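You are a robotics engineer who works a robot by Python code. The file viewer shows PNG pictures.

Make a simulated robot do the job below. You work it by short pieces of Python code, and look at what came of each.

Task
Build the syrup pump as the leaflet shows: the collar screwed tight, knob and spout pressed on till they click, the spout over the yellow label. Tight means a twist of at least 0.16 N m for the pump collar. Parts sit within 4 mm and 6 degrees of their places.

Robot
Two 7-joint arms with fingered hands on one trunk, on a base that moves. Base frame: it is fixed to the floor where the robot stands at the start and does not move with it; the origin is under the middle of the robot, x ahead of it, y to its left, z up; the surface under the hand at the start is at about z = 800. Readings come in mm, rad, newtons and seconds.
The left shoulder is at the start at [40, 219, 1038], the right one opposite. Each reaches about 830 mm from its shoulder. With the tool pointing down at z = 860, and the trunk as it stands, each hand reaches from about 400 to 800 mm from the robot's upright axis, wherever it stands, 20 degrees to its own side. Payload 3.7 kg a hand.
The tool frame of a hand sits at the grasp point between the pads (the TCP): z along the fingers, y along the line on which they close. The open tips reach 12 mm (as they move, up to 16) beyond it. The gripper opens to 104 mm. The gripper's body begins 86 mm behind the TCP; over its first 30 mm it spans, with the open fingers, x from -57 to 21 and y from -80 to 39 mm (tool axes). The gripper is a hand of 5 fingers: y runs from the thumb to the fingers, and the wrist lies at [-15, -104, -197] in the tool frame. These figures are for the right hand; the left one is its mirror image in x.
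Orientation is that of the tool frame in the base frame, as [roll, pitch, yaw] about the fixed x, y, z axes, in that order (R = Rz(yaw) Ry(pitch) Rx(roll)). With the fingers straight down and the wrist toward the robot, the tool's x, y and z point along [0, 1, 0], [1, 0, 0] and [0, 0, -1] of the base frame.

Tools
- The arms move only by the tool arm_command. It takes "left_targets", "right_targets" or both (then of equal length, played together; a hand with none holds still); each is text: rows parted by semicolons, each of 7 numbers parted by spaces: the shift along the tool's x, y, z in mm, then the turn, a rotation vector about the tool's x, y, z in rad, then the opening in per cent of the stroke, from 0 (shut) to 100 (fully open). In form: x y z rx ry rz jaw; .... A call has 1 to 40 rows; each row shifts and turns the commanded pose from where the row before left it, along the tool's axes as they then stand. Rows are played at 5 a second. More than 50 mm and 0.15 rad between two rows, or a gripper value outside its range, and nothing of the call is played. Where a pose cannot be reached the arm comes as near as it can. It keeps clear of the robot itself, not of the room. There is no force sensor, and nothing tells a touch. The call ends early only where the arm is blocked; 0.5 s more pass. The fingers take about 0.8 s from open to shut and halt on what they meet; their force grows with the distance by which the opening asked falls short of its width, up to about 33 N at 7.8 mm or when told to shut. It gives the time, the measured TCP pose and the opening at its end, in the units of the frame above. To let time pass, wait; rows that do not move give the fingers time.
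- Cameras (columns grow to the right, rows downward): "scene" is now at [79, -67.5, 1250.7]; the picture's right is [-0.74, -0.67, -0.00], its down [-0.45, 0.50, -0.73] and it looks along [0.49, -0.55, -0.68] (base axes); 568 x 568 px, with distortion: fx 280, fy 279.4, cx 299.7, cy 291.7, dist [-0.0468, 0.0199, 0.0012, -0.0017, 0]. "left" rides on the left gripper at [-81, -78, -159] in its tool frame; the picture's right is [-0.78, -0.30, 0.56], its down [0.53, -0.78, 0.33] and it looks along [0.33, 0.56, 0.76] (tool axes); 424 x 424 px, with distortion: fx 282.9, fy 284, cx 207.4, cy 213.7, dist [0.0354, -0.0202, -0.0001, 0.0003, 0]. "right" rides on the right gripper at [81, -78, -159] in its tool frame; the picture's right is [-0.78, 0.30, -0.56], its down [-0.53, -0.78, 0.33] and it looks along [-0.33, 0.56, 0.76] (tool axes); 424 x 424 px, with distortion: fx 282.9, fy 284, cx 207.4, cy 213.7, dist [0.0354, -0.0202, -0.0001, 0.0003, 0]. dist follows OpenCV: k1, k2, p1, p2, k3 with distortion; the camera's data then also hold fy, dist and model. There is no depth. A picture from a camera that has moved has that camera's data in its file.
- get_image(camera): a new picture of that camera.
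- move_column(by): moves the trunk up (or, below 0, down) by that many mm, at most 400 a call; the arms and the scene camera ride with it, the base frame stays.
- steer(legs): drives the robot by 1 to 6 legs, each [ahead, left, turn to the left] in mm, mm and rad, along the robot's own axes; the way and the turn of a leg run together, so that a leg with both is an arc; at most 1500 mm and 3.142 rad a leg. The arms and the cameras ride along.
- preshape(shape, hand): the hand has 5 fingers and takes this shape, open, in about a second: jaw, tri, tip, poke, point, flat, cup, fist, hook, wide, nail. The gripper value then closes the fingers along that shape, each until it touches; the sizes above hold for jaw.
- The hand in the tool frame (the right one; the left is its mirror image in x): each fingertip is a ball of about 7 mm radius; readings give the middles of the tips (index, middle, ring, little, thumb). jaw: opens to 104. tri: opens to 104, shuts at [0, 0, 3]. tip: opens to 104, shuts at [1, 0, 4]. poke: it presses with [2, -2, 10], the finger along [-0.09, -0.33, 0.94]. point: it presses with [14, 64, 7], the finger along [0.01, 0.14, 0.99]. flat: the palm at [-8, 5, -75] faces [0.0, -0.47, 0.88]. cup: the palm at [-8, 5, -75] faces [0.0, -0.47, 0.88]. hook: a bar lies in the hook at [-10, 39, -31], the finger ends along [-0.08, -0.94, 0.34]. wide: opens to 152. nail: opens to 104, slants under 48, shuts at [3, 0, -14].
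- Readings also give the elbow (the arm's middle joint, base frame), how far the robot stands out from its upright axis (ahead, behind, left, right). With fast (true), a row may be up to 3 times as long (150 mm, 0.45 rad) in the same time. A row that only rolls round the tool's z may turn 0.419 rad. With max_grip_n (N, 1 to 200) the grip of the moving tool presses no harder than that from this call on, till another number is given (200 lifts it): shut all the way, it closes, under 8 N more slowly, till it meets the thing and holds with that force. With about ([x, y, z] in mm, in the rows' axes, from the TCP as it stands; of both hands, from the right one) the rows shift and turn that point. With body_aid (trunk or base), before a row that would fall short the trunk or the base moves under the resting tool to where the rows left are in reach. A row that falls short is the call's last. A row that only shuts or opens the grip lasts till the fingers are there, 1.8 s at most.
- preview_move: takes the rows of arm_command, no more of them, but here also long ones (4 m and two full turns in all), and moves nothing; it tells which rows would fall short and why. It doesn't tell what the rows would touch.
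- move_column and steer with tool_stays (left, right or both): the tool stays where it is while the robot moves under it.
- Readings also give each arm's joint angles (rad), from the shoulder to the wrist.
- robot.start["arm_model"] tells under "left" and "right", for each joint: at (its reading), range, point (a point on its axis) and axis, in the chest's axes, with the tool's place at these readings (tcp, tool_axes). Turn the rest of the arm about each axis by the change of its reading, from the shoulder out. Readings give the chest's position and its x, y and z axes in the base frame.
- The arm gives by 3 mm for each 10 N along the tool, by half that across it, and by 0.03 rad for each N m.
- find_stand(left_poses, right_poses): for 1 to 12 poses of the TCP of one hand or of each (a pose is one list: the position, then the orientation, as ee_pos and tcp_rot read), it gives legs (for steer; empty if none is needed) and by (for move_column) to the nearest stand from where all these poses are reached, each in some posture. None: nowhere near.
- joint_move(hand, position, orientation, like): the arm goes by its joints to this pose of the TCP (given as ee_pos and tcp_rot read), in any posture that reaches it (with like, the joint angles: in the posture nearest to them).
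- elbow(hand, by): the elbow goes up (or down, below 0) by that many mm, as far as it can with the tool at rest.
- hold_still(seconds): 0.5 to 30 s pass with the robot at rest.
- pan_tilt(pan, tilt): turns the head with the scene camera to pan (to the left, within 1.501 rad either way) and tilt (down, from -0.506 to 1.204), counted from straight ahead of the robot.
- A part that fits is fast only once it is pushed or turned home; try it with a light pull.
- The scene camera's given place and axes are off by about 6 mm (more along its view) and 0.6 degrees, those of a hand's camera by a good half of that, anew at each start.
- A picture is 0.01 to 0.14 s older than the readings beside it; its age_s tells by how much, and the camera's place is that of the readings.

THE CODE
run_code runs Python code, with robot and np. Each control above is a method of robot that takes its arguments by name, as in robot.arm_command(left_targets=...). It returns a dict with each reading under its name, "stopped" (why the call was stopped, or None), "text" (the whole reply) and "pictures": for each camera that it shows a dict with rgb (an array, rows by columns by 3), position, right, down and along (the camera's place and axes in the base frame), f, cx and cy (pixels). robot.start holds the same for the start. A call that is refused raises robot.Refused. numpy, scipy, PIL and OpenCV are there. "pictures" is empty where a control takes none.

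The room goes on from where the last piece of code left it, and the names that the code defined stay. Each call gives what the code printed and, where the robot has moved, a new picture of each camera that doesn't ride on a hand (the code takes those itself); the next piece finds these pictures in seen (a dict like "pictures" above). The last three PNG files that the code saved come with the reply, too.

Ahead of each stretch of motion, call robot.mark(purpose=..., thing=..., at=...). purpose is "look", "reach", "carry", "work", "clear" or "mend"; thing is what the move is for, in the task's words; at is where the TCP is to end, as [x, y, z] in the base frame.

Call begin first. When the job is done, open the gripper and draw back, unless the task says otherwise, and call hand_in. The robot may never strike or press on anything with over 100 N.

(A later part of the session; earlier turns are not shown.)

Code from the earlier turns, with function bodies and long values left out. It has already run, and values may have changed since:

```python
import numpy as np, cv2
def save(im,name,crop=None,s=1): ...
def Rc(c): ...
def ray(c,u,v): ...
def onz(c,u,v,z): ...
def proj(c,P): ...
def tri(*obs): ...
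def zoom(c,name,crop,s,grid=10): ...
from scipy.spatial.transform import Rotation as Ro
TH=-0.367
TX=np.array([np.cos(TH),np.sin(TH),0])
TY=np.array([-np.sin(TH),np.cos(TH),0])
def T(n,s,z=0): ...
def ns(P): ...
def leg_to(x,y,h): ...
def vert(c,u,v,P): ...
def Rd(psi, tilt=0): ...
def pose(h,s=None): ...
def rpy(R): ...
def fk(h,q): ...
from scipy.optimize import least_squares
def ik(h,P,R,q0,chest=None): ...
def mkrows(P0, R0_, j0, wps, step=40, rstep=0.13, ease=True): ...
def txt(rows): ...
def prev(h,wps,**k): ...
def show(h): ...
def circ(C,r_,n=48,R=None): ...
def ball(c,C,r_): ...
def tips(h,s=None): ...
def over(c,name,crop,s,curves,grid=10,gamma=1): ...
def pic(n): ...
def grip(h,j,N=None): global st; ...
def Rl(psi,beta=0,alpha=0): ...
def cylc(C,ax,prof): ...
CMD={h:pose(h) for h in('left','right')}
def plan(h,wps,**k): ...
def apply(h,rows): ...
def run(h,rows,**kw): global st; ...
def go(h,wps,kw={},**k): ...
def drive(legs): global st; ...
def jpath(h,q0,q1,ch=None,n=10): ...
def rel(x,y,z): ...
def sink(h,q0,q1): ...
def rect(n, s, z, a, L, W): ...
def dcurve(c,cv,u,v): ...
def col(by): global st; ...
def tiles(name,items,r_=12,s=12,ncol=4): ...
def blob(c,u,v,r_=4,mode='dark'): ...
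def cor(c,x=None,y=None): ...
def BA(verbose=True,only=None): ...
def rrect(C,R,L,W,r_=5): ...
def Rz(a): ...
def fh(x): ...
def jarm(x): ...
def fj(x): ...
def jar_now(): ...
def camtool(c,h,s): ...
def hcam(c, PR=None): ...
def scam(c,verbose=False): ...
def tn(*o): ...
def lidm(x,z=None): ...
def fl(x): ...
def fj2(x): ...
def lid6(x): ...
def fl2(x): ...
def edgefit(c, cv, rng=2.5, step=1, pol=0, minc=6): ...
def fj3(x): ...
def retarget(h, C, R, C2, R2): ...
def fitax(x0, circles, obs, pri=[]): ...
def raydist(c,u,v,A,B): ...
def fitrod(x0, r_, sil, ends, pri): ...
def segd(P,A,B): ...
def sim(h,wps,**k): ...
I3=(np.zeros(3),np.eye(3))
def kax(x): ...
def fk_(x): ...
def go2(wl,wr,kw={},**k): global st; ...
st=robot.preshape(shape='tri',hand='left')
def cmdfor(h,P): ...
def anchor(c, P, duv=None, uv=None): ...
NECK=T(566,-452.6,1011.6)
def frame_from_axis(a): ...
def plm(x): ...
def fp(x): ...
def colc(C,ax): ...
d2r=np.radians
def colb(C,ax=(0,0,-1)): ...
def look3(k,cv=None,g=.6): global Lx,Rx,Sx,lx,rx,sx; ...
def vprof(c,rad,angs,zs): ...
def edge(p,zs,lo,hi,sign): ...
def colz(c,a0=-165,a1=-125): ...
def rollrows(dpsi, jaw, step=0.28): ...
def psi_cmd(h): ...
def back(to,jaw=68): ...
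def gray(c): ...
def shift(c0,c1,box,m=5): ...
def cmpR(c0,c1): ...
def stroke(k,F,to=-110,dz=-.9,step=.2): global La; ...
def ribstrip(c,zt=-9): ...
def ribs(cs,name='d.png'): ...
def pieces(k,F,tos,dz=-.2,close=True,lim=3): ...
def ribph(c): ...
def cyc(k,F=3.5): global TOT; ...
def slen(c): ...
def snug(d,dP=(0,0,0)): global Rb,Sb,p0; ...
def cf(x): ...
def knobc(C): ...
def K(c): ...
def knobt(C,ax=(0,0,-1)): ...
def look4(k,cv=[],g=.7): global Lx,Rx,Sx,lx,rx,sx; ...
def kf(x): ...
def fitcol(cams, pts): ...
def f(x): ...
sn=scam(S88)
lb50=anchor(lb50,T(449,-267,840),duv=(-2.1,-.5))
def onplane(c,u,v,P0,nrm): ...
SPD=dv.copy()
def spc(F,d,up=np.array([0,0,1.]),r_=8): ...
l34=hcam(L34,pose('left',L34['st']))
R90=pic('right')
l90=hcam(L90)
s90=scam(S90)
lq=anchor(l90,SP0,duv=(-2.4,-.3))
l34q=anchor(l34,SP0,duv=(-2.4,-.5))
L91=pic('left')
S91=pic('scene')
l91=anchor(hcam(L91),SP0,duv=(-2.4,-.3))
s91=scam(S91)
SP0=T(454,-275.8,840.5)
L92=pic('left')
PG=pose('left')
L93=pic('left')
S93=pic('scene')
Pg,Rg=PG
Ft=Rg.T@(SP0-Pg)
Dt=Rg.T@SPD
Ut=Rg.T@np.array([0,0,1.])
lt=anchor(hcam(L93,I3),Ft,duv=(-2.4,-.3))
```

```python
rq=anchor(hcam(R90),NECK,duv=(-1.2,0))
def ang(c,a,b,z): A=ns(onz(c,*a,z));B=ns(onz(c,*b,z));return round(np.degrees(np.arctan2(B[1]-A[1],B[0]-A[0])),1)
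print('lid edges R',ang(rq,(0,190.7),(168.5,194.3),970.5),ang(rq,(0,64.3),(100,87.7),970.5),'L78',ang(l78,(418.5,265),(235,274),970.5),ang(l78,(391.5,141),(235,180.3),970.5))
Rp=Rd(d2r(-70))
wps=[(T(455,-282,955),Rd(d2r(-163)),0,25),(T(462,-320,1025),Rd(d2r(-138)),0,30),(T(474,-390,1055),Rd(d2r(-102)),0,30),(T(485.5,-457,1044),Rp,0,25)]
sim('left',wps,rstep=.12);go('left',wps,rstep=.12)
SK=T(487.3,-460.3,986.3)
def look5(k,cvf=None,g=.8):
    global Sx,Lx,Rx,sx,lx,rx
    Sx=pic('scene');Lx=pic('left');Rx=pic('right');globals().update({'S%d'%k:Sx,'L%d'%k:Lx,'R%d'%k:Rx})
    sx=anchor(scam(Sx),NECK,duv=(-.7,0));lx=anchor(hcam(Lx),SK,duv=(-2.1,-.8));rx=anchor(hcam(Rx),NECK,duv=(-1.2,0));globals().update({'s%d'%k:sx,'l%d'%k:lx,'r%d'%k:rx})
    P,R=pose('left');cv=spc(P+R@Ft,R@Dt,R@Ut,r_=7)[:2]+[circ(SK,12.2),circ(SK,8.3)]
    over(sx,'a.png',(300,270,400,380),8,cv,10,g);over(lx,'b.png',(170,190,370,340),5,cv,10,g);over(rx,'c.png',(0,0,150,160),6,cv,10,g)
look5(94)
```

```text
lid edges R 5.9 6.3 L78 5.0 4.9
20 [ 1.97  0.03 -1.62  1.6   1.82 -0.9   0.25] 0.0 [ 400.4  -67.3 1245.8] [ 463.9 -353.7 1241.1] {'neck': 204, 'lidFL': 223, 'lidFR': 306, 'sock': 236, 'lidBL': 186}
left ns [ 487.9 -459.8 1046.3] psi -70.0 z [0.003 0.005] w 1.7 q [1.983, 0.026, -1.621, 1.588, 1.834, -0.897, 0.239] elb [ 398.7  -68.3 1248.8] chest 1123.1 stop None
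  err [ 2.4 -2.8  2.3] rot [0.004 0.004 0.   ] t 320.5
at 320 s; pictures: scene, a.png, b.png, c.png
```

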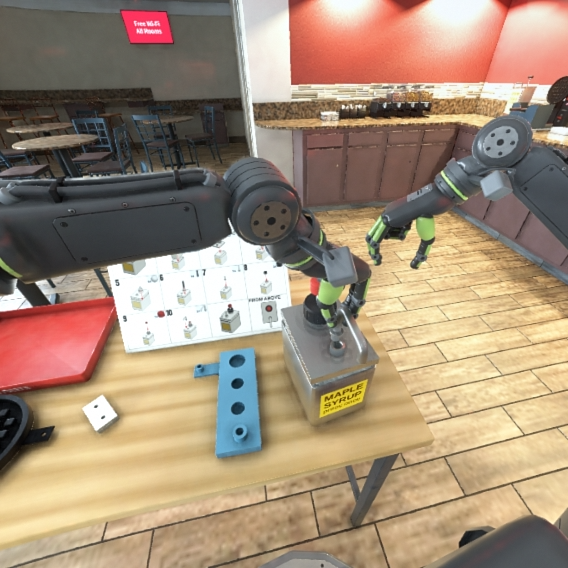

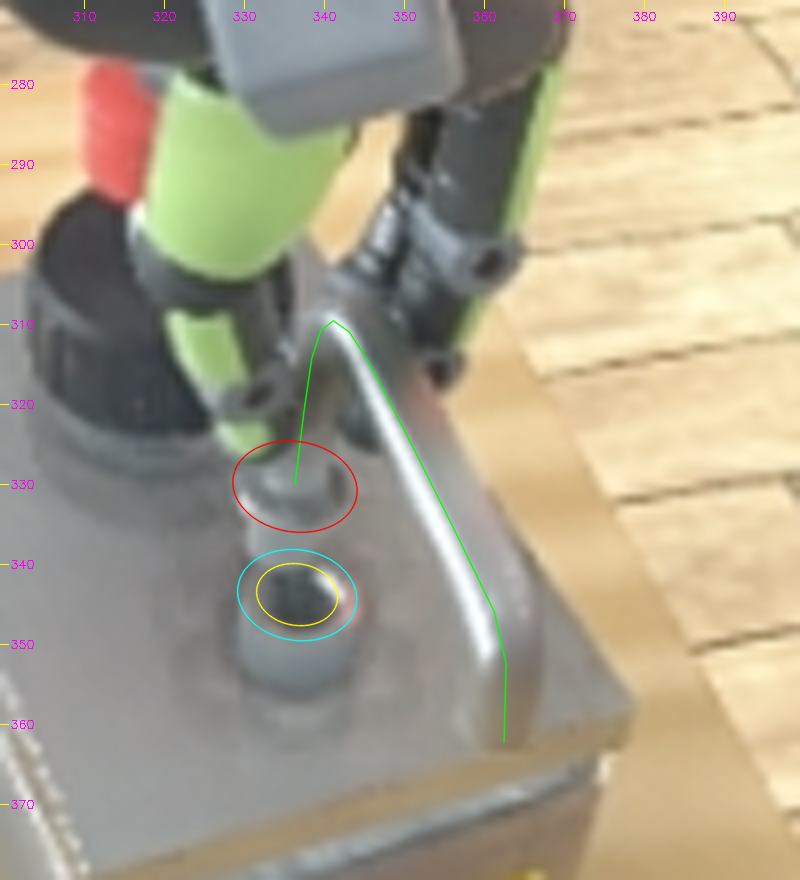

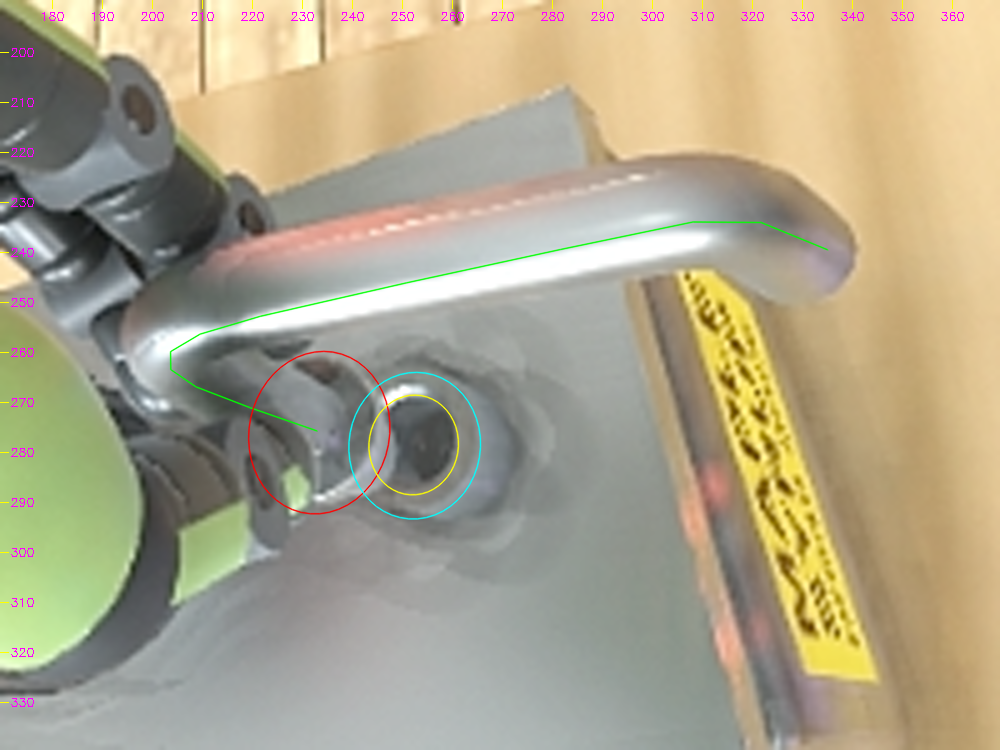

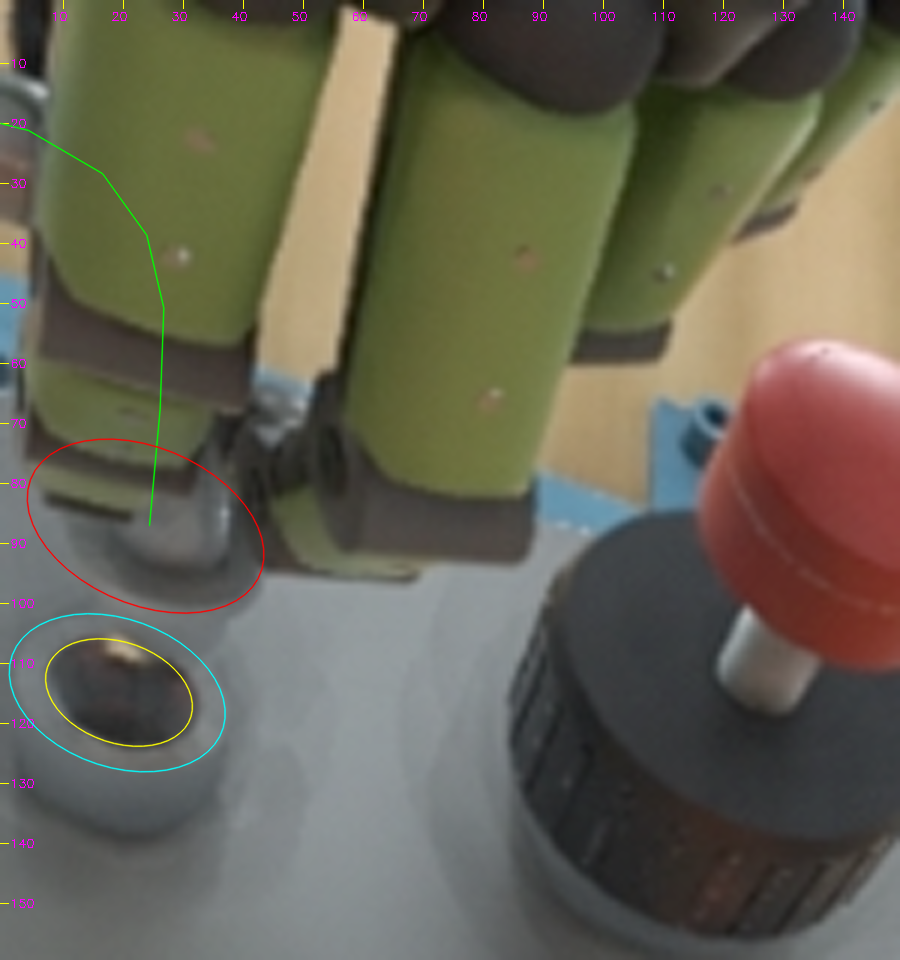

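```python
over(sx,'a.png',(322,300,372,368),14,[],5,.9);over(lx,'b.png',(188,238,282,302),11,[],5,.9);over(rx,'c.png',(0,65,60,145),12,[],5,.6)
```

```text
at 320 s; pictures: a.png, b.png, c.png
```

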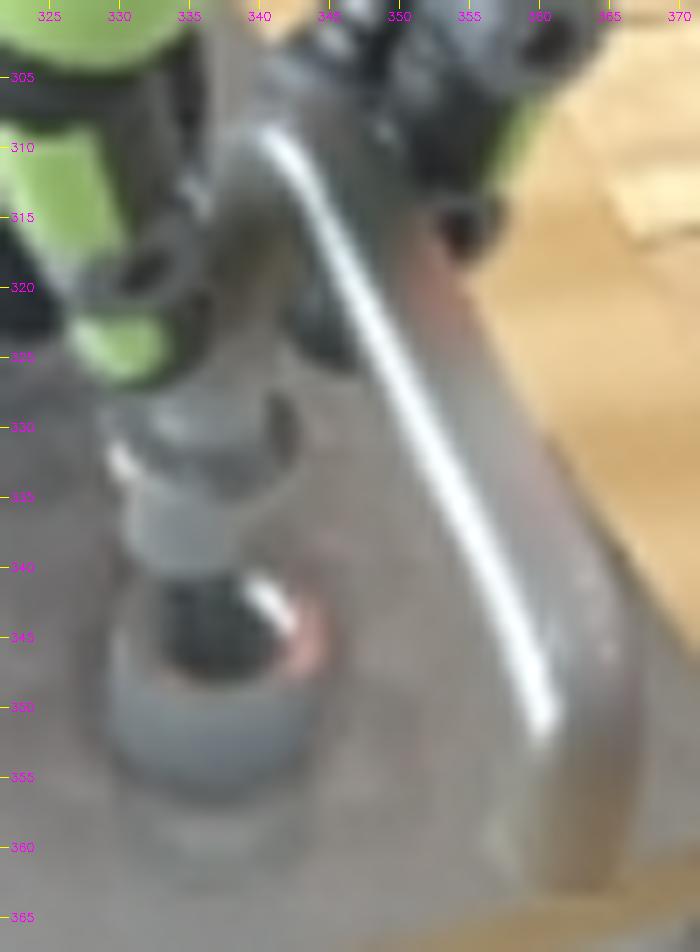

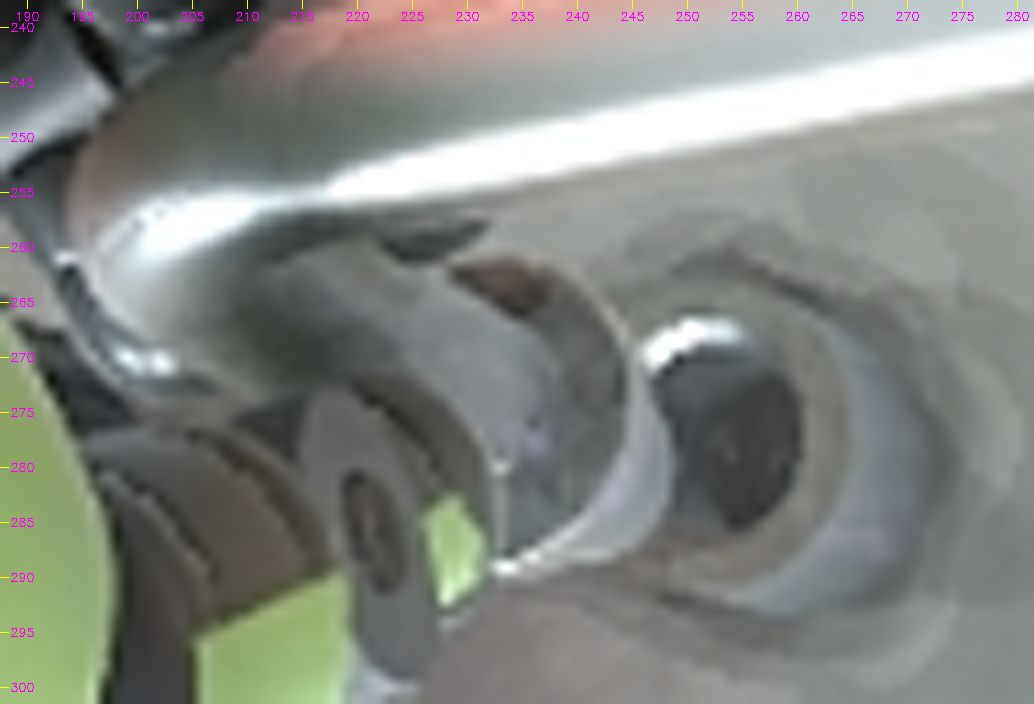

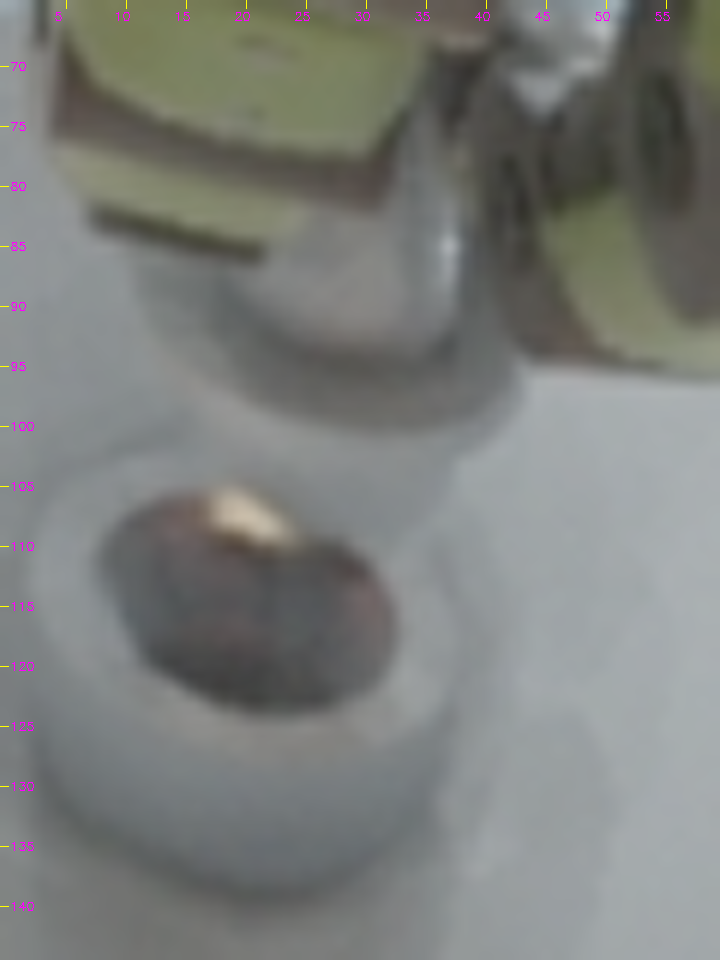

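```python
def anch_circ(c,C,sets):
    s=least_squares(lambda d:[dcurve(c,circ(C,r_),p[0]-d[0],p[1]-d[1]) for r_,ps in sets for p in ps],[0.01,0.01],loss='soft_l1',f_scale=.6,diff_step=None);print('anchor',s.x.round(2),s.fun.std().round(2));return anchor(c,C,duv=s.x)
rS=anch_circ(rx,SK,[(8.3,[(7.8,111),(10,107.5),(14,105.5),(28,109.7),(31.5,113),(32.7,117),(31.5,121),(27,123.5),(22,124),(16,122.5),(11,119)])])
lS=anch_circ(lx,SK,[(8.3,[(246,269),(250,266.5),(255,267),(259,271),(260.6,277),(259.5,282.5),(255.5,286),(251,286.7)]),(12.2,[(258,264.5),(262.5,270),(264.2,277),(262.7,285),(257,290.5),(251,291.8)])])
sS=anchor(sx,SK,uv=(337.1,344.3));print(proj(sx,SK))
flR=[(10.5,86.5),(13,92),(18,96.5),(25,99.7),(32,100.7),(39,99.7),(43,96)];pbR=[(19,87.5),(22,91.5),(28,94.3),(34,94.3),(37.5,92)];sbR=[(24,108),(28,109.5),(34,108.5),(36.5,105)]
flL=[(230,261.2),(236,261),(241,263.7),(244,268.5),(244.6,275),(242.7,282),(238.5,287),(233,289.3)];sbL=[(247,273.5),(248.7,278),(248.5,283),(246,287),(243,288.5)]
flS=[(329,331),(330.5,333.7),(334,335),(338,335.5),(341.3,334),(342.7,330.5)];sbS=[(330.5,337),(331.5,339.5),(335,340.8),(338.5,340)]
# silhouettes of the tube
silL=[(196,250),(193.5,257),(195,266),(200,273),(209,274.7),(215,238),(240,232),(270,225.7),(300,220.3),(312,220.3),(323,223.7),(334,231),(240,255),(270,249),(295,244),(310,243.3),(318,246),(228,263),(234,266.5)]
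silS=[(344.5,320),(350.5,332),(356.7,345),(358,352),(357.5,359),(355,321),(360.5,331),(366,341),(367.3,349),(366.5,357),(337,311),(342,322),(342,327)]
def tube(F,Rm,m):
    h1,r1,al,L,r2,ga,L2=m;pts=[(0,z) for z in np.linspace(-2,h1,12)]
    for t in np.linspace(0,np.pi/2+al,14)[1:]: pts.append((r1-r1*np.cos(t),h1+r1*np.sin(t)))
    p=np.array(pts[-1]);d=np.array([np.cos(al),-np.sin(al)])
    for t in np.linspace(0,L,10)[1:]: pts.append(p+d*t)
    p=np.array(pts[-1]);a=al
    for t in range(8): a2=a+(ga-al)/8;am=(a+a2)/2;p=p+np.array([np.cos(am),-np.sin(am)])*r2*(ga-al)/8;pts.append(p);a=a2
    for t in np.linspace(0,L2,4)[1:]: pts.append(p+np.array([np.cos(ga),-np.sin(ga)])*t)
    q=np.array(pts,float);return F+np.outer(q[:,0],Rm[:,0])+np.outer(q[:,1],Rm[:,2])
def rd(c,cl,p):
    o,d=ray(c,*p);d=d/np.linalg.norm(d);q=cl-o;q=q-np.outer(q@d,d);a,b=q[:-1],q[1:];e=b-a;t=np.clip(-(a*e).sum(1)/((e*e).sum(1)+1e-9),0,1);return np.linalg.norm(a+e*t[:,None],axis=1).min()
def Rsp(yaw,roll,pitch): return Ro.from_euler('z',TH+yaw).as_matrix()@Ro.from_euler('xy',[roll,pitch]).as_matrix()
sil91=[(215,244.5),(240,238),(270,230.7),(300,223.3),(313,222),(323,224),(333,229.5),(342.5,237),(240,261.2),(270,254.5),(297,248),(312,245),(320,245.7),(326,248.5),(204,250),(199,257),(197.8,263),(200,270.5),(206,276),(215,279),(230,285),(228,265),(237,269)]
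sil88=[(185.3,428.5),(187,423.7),(192,421),(200,418.7),(210,415.6),(220,412.3),(226,411.6),(232,413),(236.3,418),(239,423),(231.7,424.5),(229,420.7),(224,420.2),(215,422),(205,425.2),(195,428.2),(193.7,431),(186,432)]
sil50=[(286,0),(276,27),(266,55),(261.8,72),(262.5,88),(268,104),(309.5,0),(299,28),(288,53),(283,70),(283.5,83),(287.5,95),(324.5,0),(329.5,18),(348,0),(351,13)]
def fm(x):
    F=T(*x[:3]);cl=tube(F,Rsp(x[3],0,0),x[5:]);return np.r_[[rd(c,cl,p)-x[4] for c,ps in((l91,sil91),(sn,sil88),(lb50,sil50)) for p in ps],(x[2]-840.5)*.7,(x[-1]-10)*.1]
s=least_squares(fm,[454,-275.8,840.5,d2r(87),7.2,37,15,.25,45,14,1.35,10],loss='soft_l1',f_scale=.5,diff_step=None,x_scale=[1,1,1,.02,1,1,1,.02,1,1,.05,1]);print(s.x.round(2),s.fun.std().round(2));MS=s.x[5:];RP=s.x[4]
def spm(x):
    F=T(*x[:3]);Rm=Rsp(*x[3:6]);return tube(F,Rm,MS),cylc(F,Rm[:,2],[(0,x[6]),(0,RP),(-x[7],x[8])])
def fp(x):
    cl,(a,b,c_)=spm(x)
    return np.r_[[rd(c,cl,p)-RP for c,ps in((lS,silL),(sS,silS)) for p in ps],[.7*dcurve(c,cv,*p) for c,cv,ps in((rS,a,flR),(rS,b,pbR),(rS,c_,sbR),(lS,a,flL),(lS,c_,sbL),(sS,a,flS),(sS,c_,sbS)) for p in ps],(x[8]-7)*.7]
s=least_squares(fp,[488,-459,1018,d2r(186.5),0.01,0.01,10.8,13,7],loss='soft_l1',f_scale=.5,x_scale=[1,1,1,.02,.02,.02,1,1,1]);X=s.x;print(X[:3].round(1),np.degrees(X[3:6]).round(1),X[6:].round(1),s.fun.std().round(2))
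cl,cs_=spm(X);RmS=Rsp(*X[3:6]);FOOT=T(*X[:3])-RmS[:,2]*X[7];print('foot',ns(FOOT),'axis',ns(RmS[:,2]*100))
cv=[cl]+cs_+[circ(SK,12.2),circ(SK,8.3)]
over(sS,'a.png',(322,300,372,368),12,cv,5,.9);over(lS,'b.png',(185,210,350,305),6,cv,5,.9);over(rS,'c.png',(0,65,60,145),10,cv,5,.6)
```

```text
anchor [ 0.85 -0.09] 0.17
anchor [-0.78 -1.57] 0.42
[[336.63837832 343.77614472]]
[ 454.31 -274.32  840.5     1.52    6.34   34.12   18.35    0.25   43.64   12.56    1.41    8.82] 0.54
[ 490.  -457.3 1017.7] [185.8  -3.8   1.3] [11.2 17.6  7.1] 0.45
foot [ 490.2 -456.1 1000.1] axis [-1.5 -6.9 99.8]
at 320 s; pictures: a.png, b.png, c.png
```

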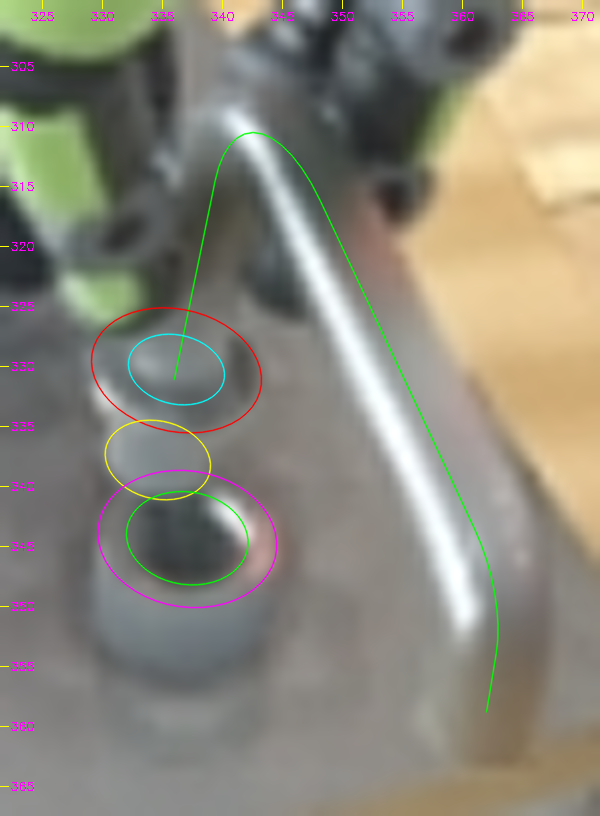

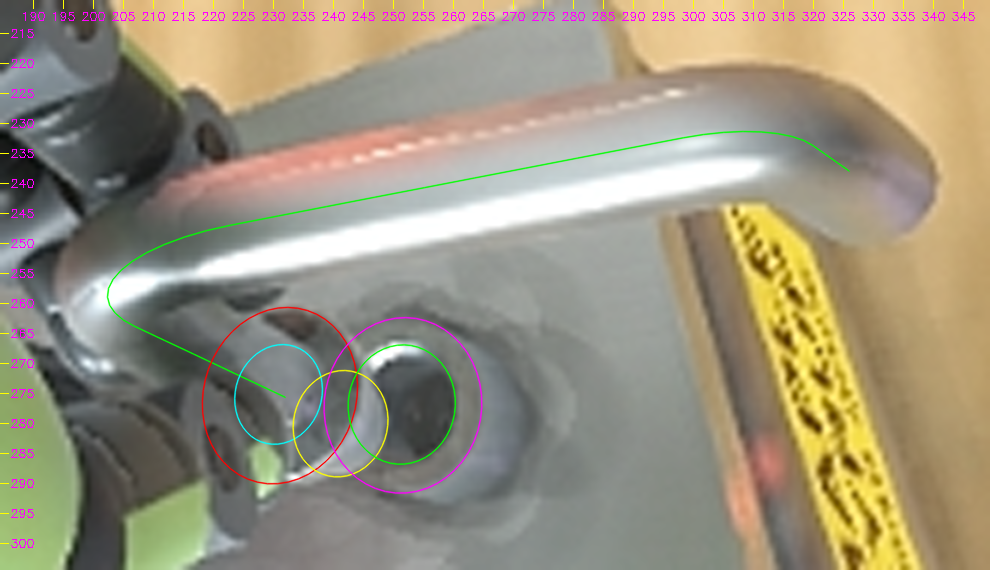

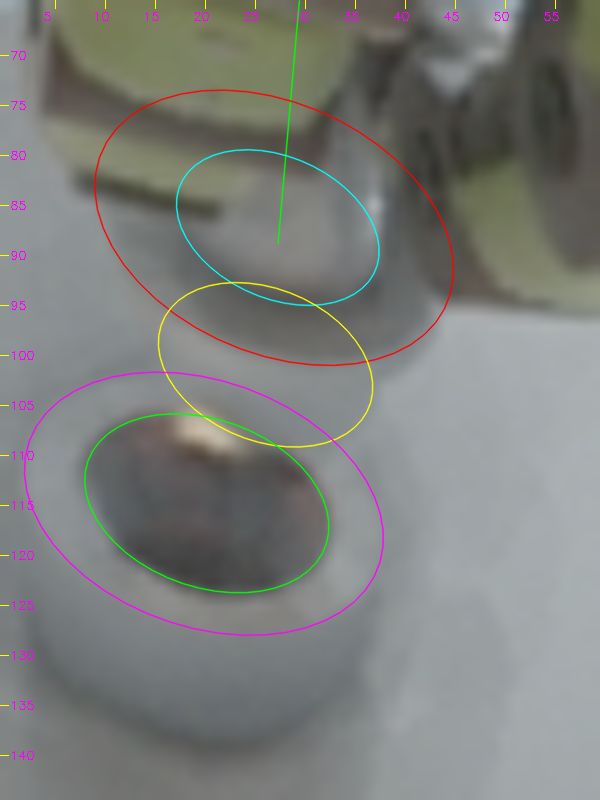

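```python
P,R=pose('left');Pc,Rcm=CMD['left']
Rt=Rsp(d2r(186.3),X[4]*.1,X[5]*.3);D=Rt@RmS.T
SPT=(R.T@(T(*X[:3])-P),R.T@RmS)
Pn=SK+[0,0,4]+D@(P-FOOT)
go('left',[(Pc+(Pn-P),D@Rcm,0,5)],rstep=.03,ease=False)
def look6(k,g=.9):
    global Sx,Lx,Rx,sx,lx,rx
    Sx=pic('scene');Lx=pic('left');Rx=pic('right');globals().update({'S%d'%k:Sx,'L%d'%k:Lx,'R%d'%k:Rx})
    d=shift(S94,Sx,(327,348,346,358))[0];sx=anchor(scam(Sx),SK,uv=np.array([337.1,344.3])+d)
    d=shift(R94,Rx,(2,122,40,142))[0];rx=anchor(hcam(Rx),SK,uv=proj(rS,SK)[0]+d);print('lid shift R',d)
    lx=anchor(hcam(Lx),SK,duv=(-2.9,-2.4));globals().update({'s%d'%k:sx,'l%d'%k:lx,'r%d'%k:rx})
    P,R=pose('left');F=P+R@SPT[0];Rm=R@SPT[1];print('flange',ns(F),'foot',ns(F-Rm[:,2]*17.6))
    cv=[tube(F,Rm,MS)]+cylc(F,Rm[:,2],[(0,11.2),(0,6.4),(-17.6,7)])+[circ(SK,12.2),circ(SK,8.3)]
    over(sx,'a.png',(318,300,376,378),12,cv,5,g);over(lx,'b.png',(185,210,350,305),6,cv,5,g);over(rx,'c.png',(0,65,60,145),10,cv,5,.6)
look6(95)
```

```text
left ns [ 485.  -459.6 1037.6] psi -69.4 z [-0.015 -0.059] w 1.5 q [1.962, 0.061, -1.651, 1.642, 1.815, -0.805, 0.274] elb [ 398.9  -59.4 1245.1] chest 1124.0 stop None
  err [ 2.  -1.2  3.3] rot [ 0.005 -0.005 -0.   ] t 321.6
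lid shift R [-0.14  0.52]
flange [ 486.6 -458.9 1008.9] foot [ 486.5 -458.8  991.3]
at 322 s; pictures: scene, a.png, b.png, c.png
```

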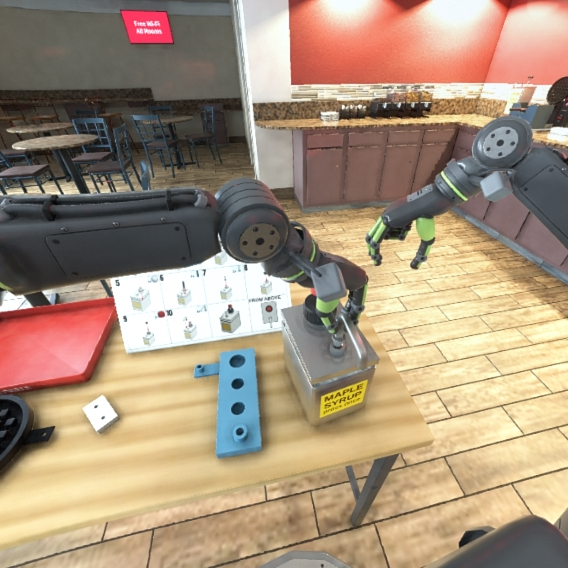

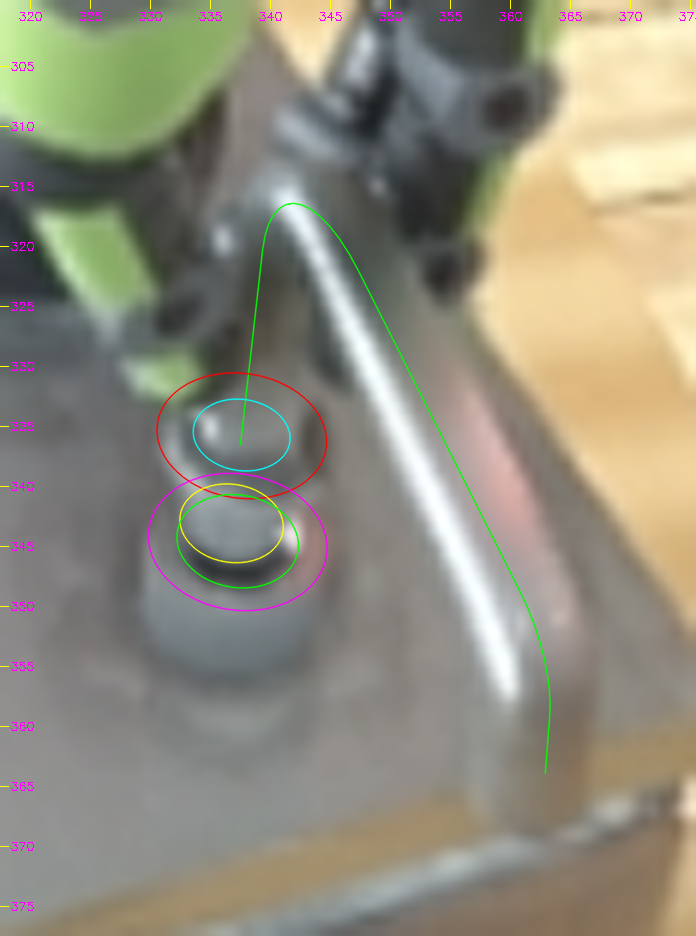

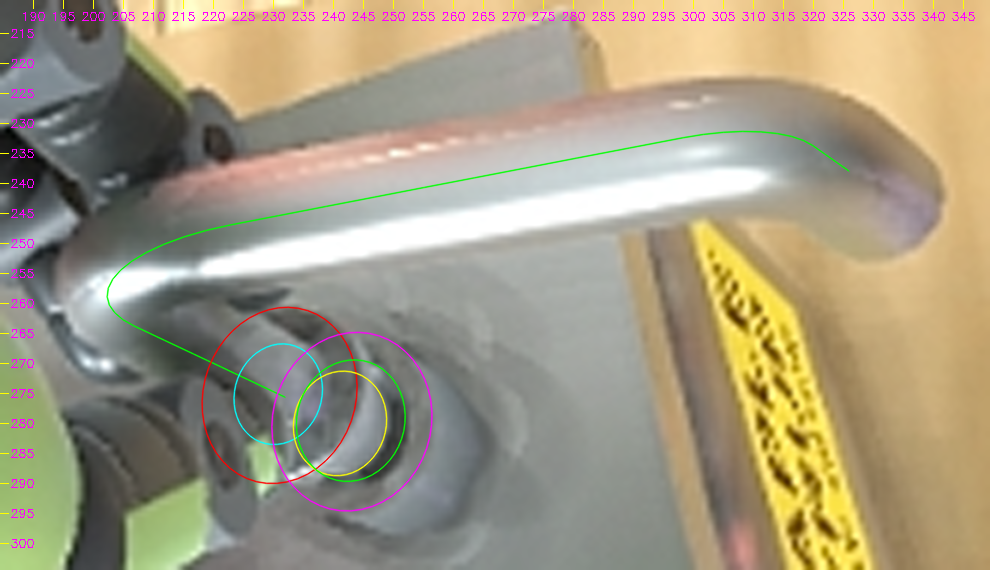

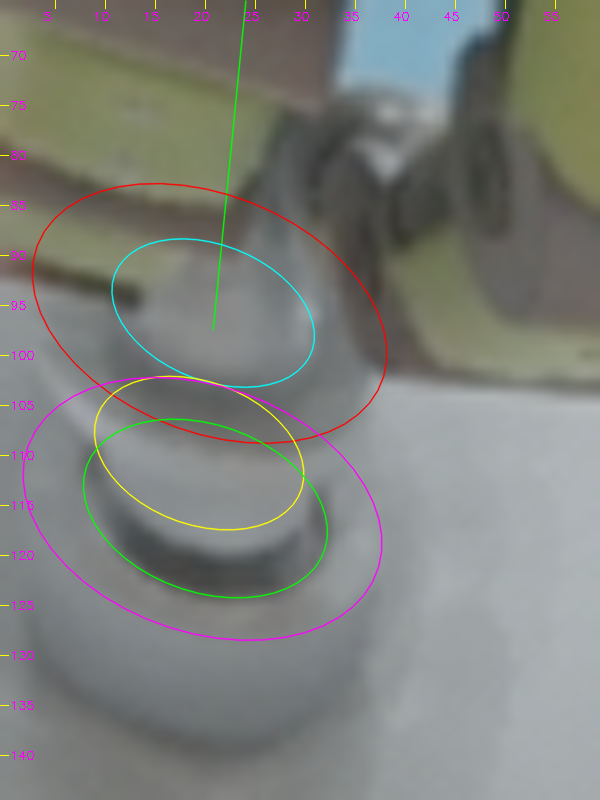

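```python
go('left',[(CMD['left'][0]+T(.4,0,-15),Rz(d2r(1))@CMD['left'][1],0,3.5)],ease=False)
look6(96);print(st['left_fingertips'])
```

```text
left ns [ 485.9 -459.6 1022.1] psi -89.2 z [-0.035 -0.057] w 1.6 q [1.772, 0.035, -1.518, 1.494, 1.974, -0.967, -0.271] elb [ 414.7  -67.6 1187.7] chest 1123.9 stop None
  err [ 2.5 -1.2  2.8] rot [-0.002 -0.006 -0.005] t 322.9
lid shift R [1.56 3.59]
flange [ 487.5 -459.6  993.4] foot [ 487.5 -459.7  975.8]
[[-8.9, 6.8, 4.7], [9.2, 6.8, 4.4], [24.9, -4.7, -65.2], [36.8, -5.8, -70.3], [0.3, -12.6, 2.5]]
at 323 s; pictures: scene, a.png, b.png, c.png
```

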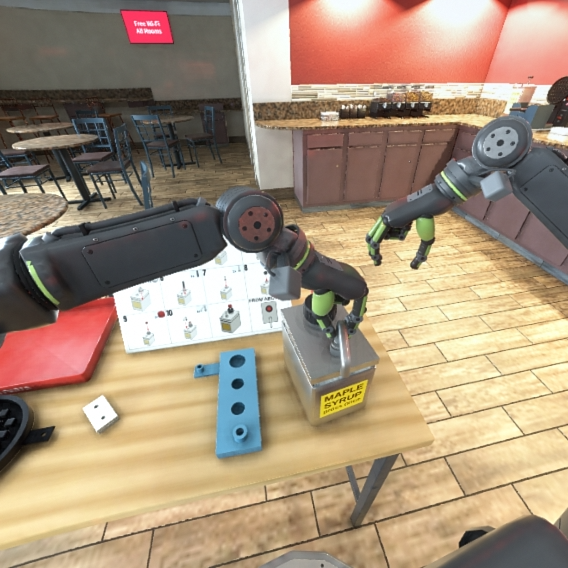

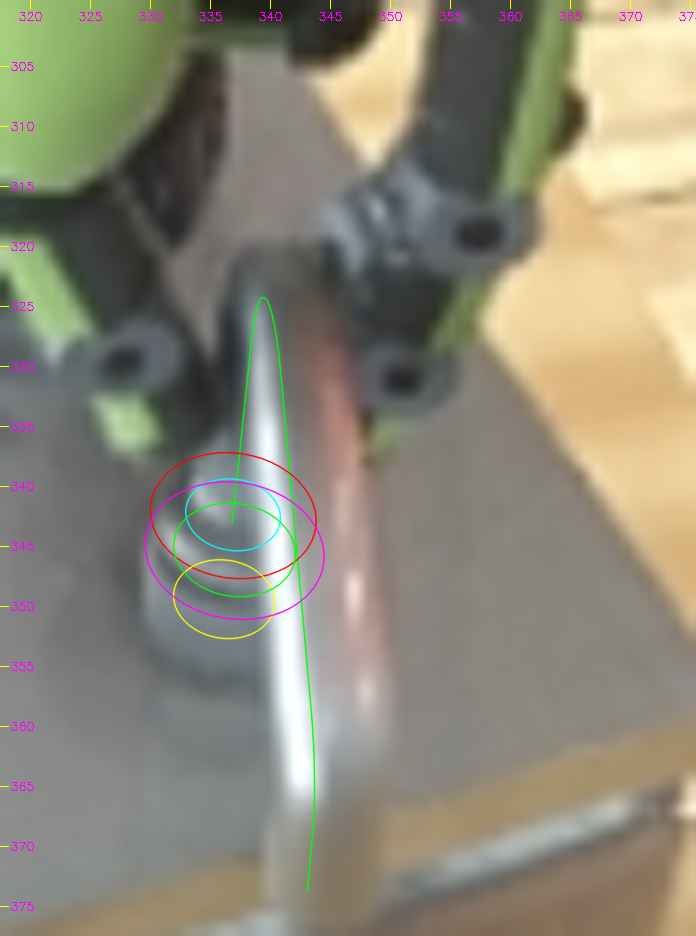

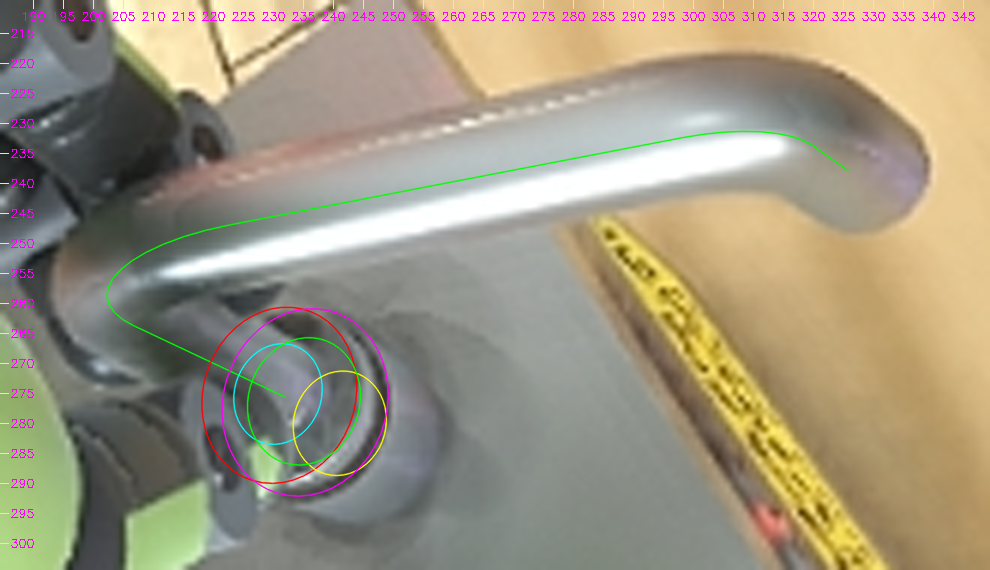

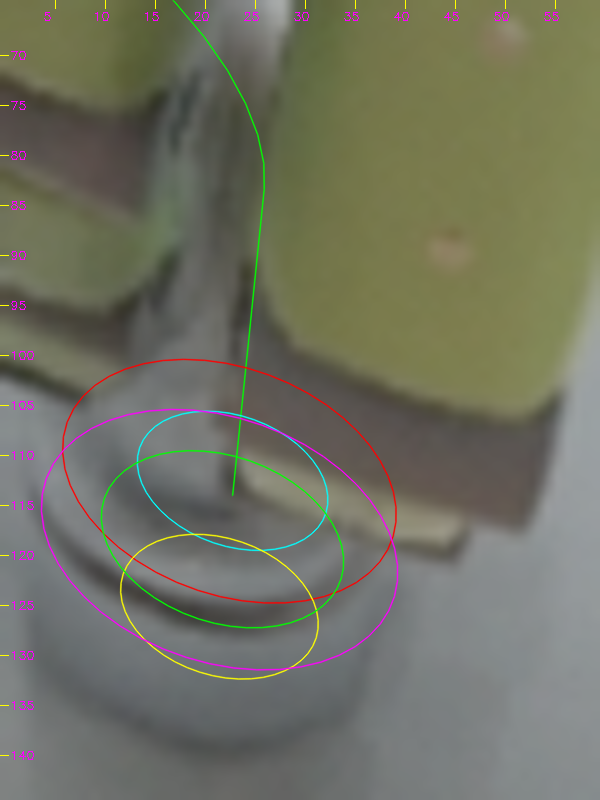

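```python
def RZ(deg): return Ro.from_euler('z',deg,degrees=True).as_matrix()
robot.mark(purpose='mend',thing='spout',at=[float(v) for v in T(485.5,-460,1022)])
Pc,Rcm=CMD['left'];P,R=pose('left');F=P+R@SPT[0];D=RZ(21.3)
go('left',[(Pc+(D@(P-F)-(P-F)),D@Rcm,0)],rstep=.1,ease=False)
def look6(k,g=.9):
    global Sx,Lx,Rx,sx,lx,rx
    Sx=pic('scene');Lx=pic('left');Rx=pic('right');globals().update({'S%d'%k:Sx,'L%d'%k:Lx,'R%d'%k:Rx})
    d=shift(S94,Sx,(327,350,341,358))[0];sx=anchor(scam(Sx),SK,uv=np.array([337.1,344.3])+d);print('lid shift S',d)
    d=shift(R94,Rx,(3,130,38,143),3)[0];rx=anchor(hcam(Rx),SK,uv=proj(rS,SK)[0]+d);print('lid shift R',d)
    lx=anchor(hcam(Lx),SK,duv=(-2.9,-2.4));globals().update({'s%d'%k:sx,'l%d'%k:lx,'r%d'%k:rx})
    P,R=pose('left');F=P+R@SPT[0];Rm=R@SPT[1];print('flange',ns(F),'yaw',np.degrees(np.arctan2(Rm[:,0]@TY,Rm[:,0]@TX))%360)
    cv=[tube(F,Rm,MS)]+cylc(F,Rm[:,2],[(0,11.2)])+[circ(SK,12.2)]
    over(sx,'a.png',(318,300,376,378),12,cv,5,g);over(lx,'b.png',(185,200,360,345),6,cv,5,g);over(rx,'c.png',(0,65,60,145),10,cv,5,.6)
look6(97);print(st['left_fingertips'])
```

```text
left ns [ 484.6 -462.1 1023.4] psi -68.1 z [-0.009 -0.06 ] w 1.6 q [1.963, 0.056, -1.686, 1.662, 1.773, -0.768, 0.333] elb [ 397.9  -58.4 1239.7] chest 1121.4 stop None
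  err [ 1.1 -3.1  4.1] rot [ 0.002 -0.001 -0.002] t 324.2
lid shift S [ 0.28 -0.18]
lid shift R [0.35 0.54]
flange [ 486.3 -461.4  994.7] yaw 187.6799956646215
[[-8.9, 6.8, 4.7], [9.2, 6.8, 4.4], [24.9, -4.7, -65.2], [36.8, -5.8, -70.3], [0.3, -12.6, 2.5]]
at 324 s; pictures: scene, a.png, b.png, c.png
```

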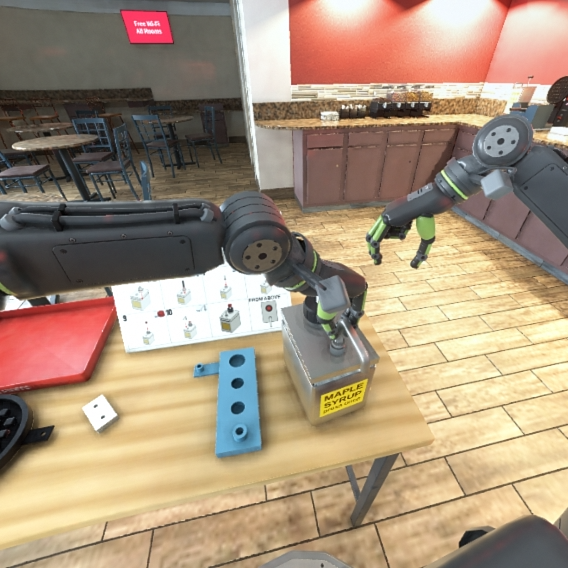

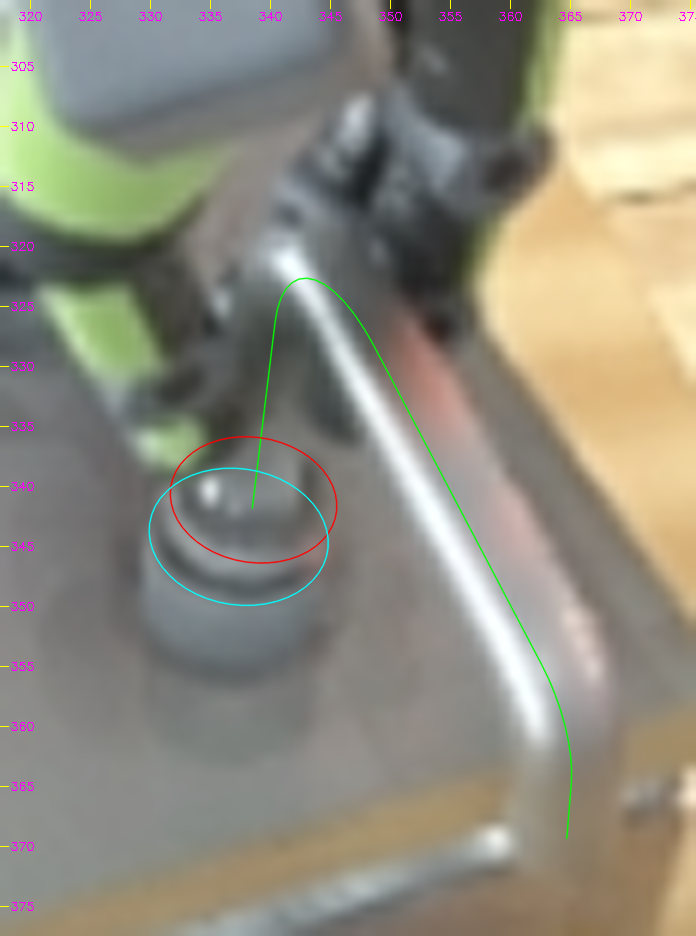

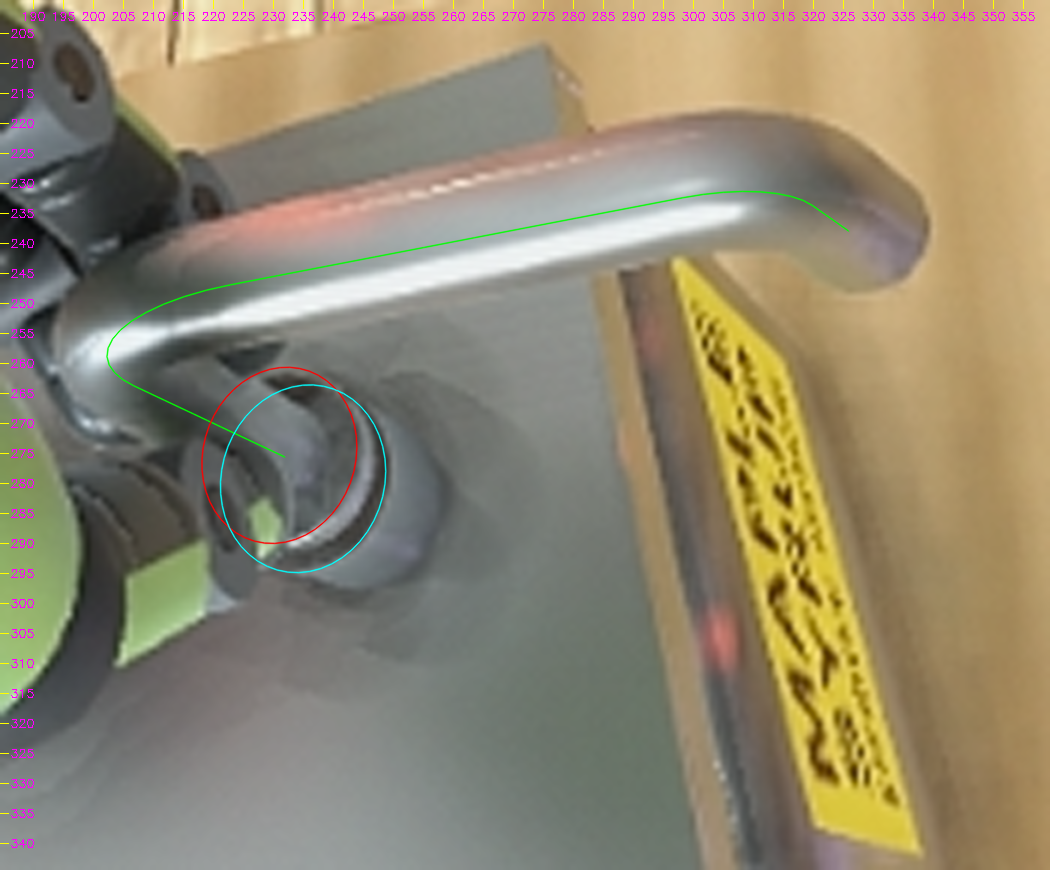

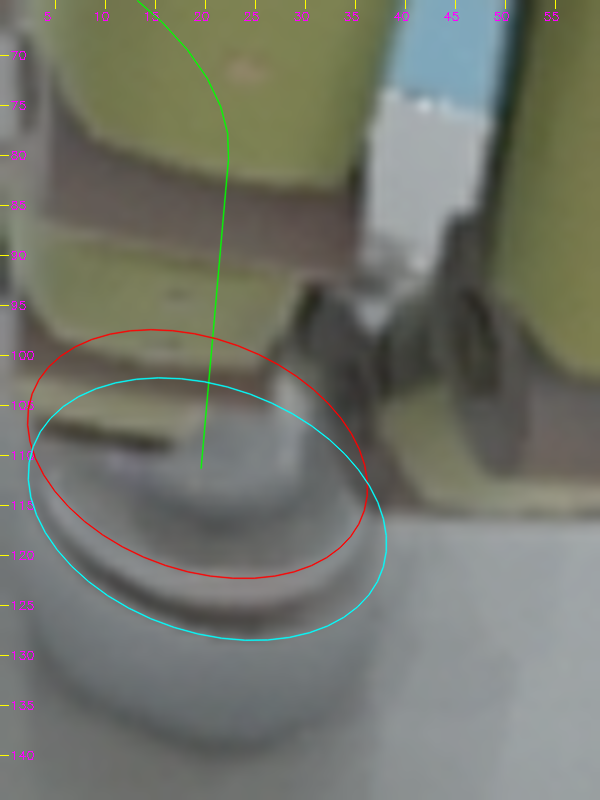

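```python
lS=anch_circ(lx,SK,[(12.2,[(244,266),(247.3,271),(248.5,277),(247,284),(243,289.5),(238,292.5)])]) if False else anchor(hcam(L97),SK,duv=(-3.2,-3.6))
silL=[(215,237),(240,230.3),(270,223.7),(300,218.3),(311,218),(322,221.3),(333,229),(240,253.7),(270,247),(295,241.7),(308,241),(316,243.7),(196,249),(193.2,257),(195,266),(200,272.5)]
silS=[(344.5,327),(351,338),(358,352),(360.3,360),(360.5,368),(354.5,327),(360.5,338),(367,350),(369,357),(368.7,366)]
flL=[(230,261.6),(236,261.5),(241,264),(244,269),(244.5,275),(242.5,282),(238.5,287),(233,289.3)]
def fp2(x):
    cl,(a,b,c_)=spm(np.r_[x,11.2,17.6,7])
    return np.r_[[rd(c,cl,p)-RP for c,ps in((lS,silL),(sx,silS)) for p in ps],[.7*dcurve(lS,a,*p) for p in flL],(x[:2]-ns(SK)[:2])*2,x[4:6]/.02]
s=least_squares(fp2,[487.3,-460.3,993,d2r(187),0.001,0.001],loss='soft_l1',f_scale=.5,x_scale=[1,1,1,.02,.02,.02]);X=s.x;print(X[:3].round(1),np.degrees(X[3:6]).round(1),s.fun.std().round(2))
zoom(L97,'a.png',(200,190,360,424),4,10)
print('lid right edge',ang(lS,(275.5,207),(221,224.5),970.5),'front edge',ang(lS,(275.5,207),(301.5,343),970.5)-90)
A=onz(sx,*[0,0],0) if False else None
print('scene lid front',ang(s90,(379,357),(311,377.5),970.5)-90)
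```

```text
[ 486.9 -460.6  992.8] [188.8  -1.8  -0.5] 0.91
lid right edge 6.2 front edge 6.099999999999994
scene lid front 5.5
at 324 s; pictures: a.png
```

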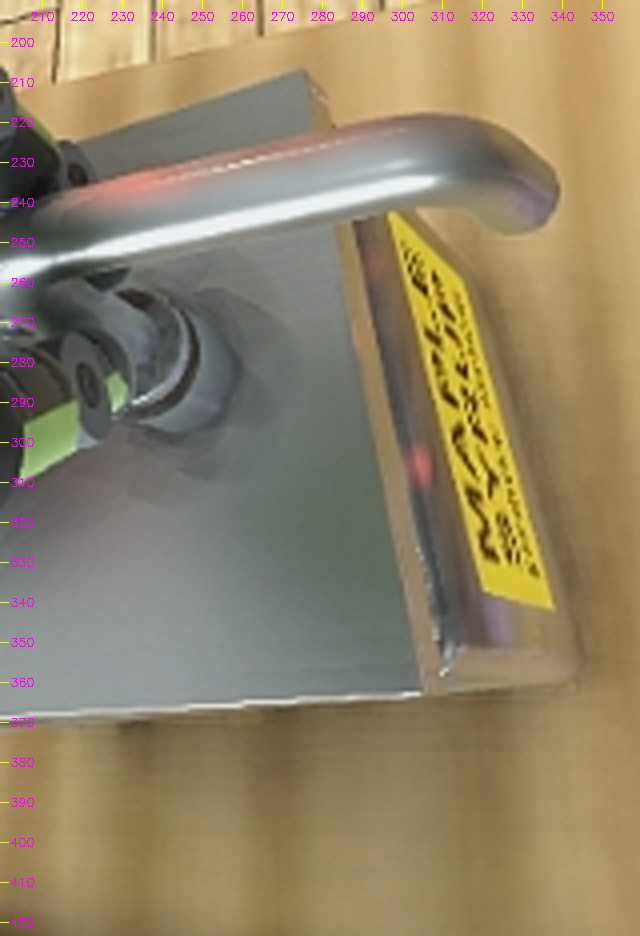

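```python
robot.mark(purpose='work',thing='spout',at=[float(v) for v in T(485,-461,1016)])
Pc,Rcm=CMD['left'];D=RZ(-2.1)
go('left',[(Pc+T(.5,.6,-1),D@Rcm,0,2),(Pc+T(.5,.6,-12),D@Rcm,0,2.8)],kw=dict(max_grip_n=13),ease=False)
look6(98);print(st['left_fingertips'])
```

```text
left ns [ 486.9 -461.3 1018. ] psi -70.1 z [-0.008 -0.072] w 0.8 q [1.932, 0.059, -1.677, 1.651, 1.777, -0.766, 0.274] elb [ 403.3  -57.7 1233.9] chest 1122.6 stop None
  err [ 2.9 -2.9 10.7] rot [-0.01  -0.002 -0.004] t 325.4
lid shift S [ 0.71 -0.16]
lid shift R [0.6  1.44]
flange [ 488.7 -461.   989.3] yaw 185.69832158874945
[[-9.6, 6.5, 4.9], [8.3, 6.9, 3.7], [24.9, -4.7, -65.2], [36.8, -5.8, -70.3], [0.8, -10.6, 3.1]]
at 325 s; pictures: scene, a.png, b.png, c.png
```

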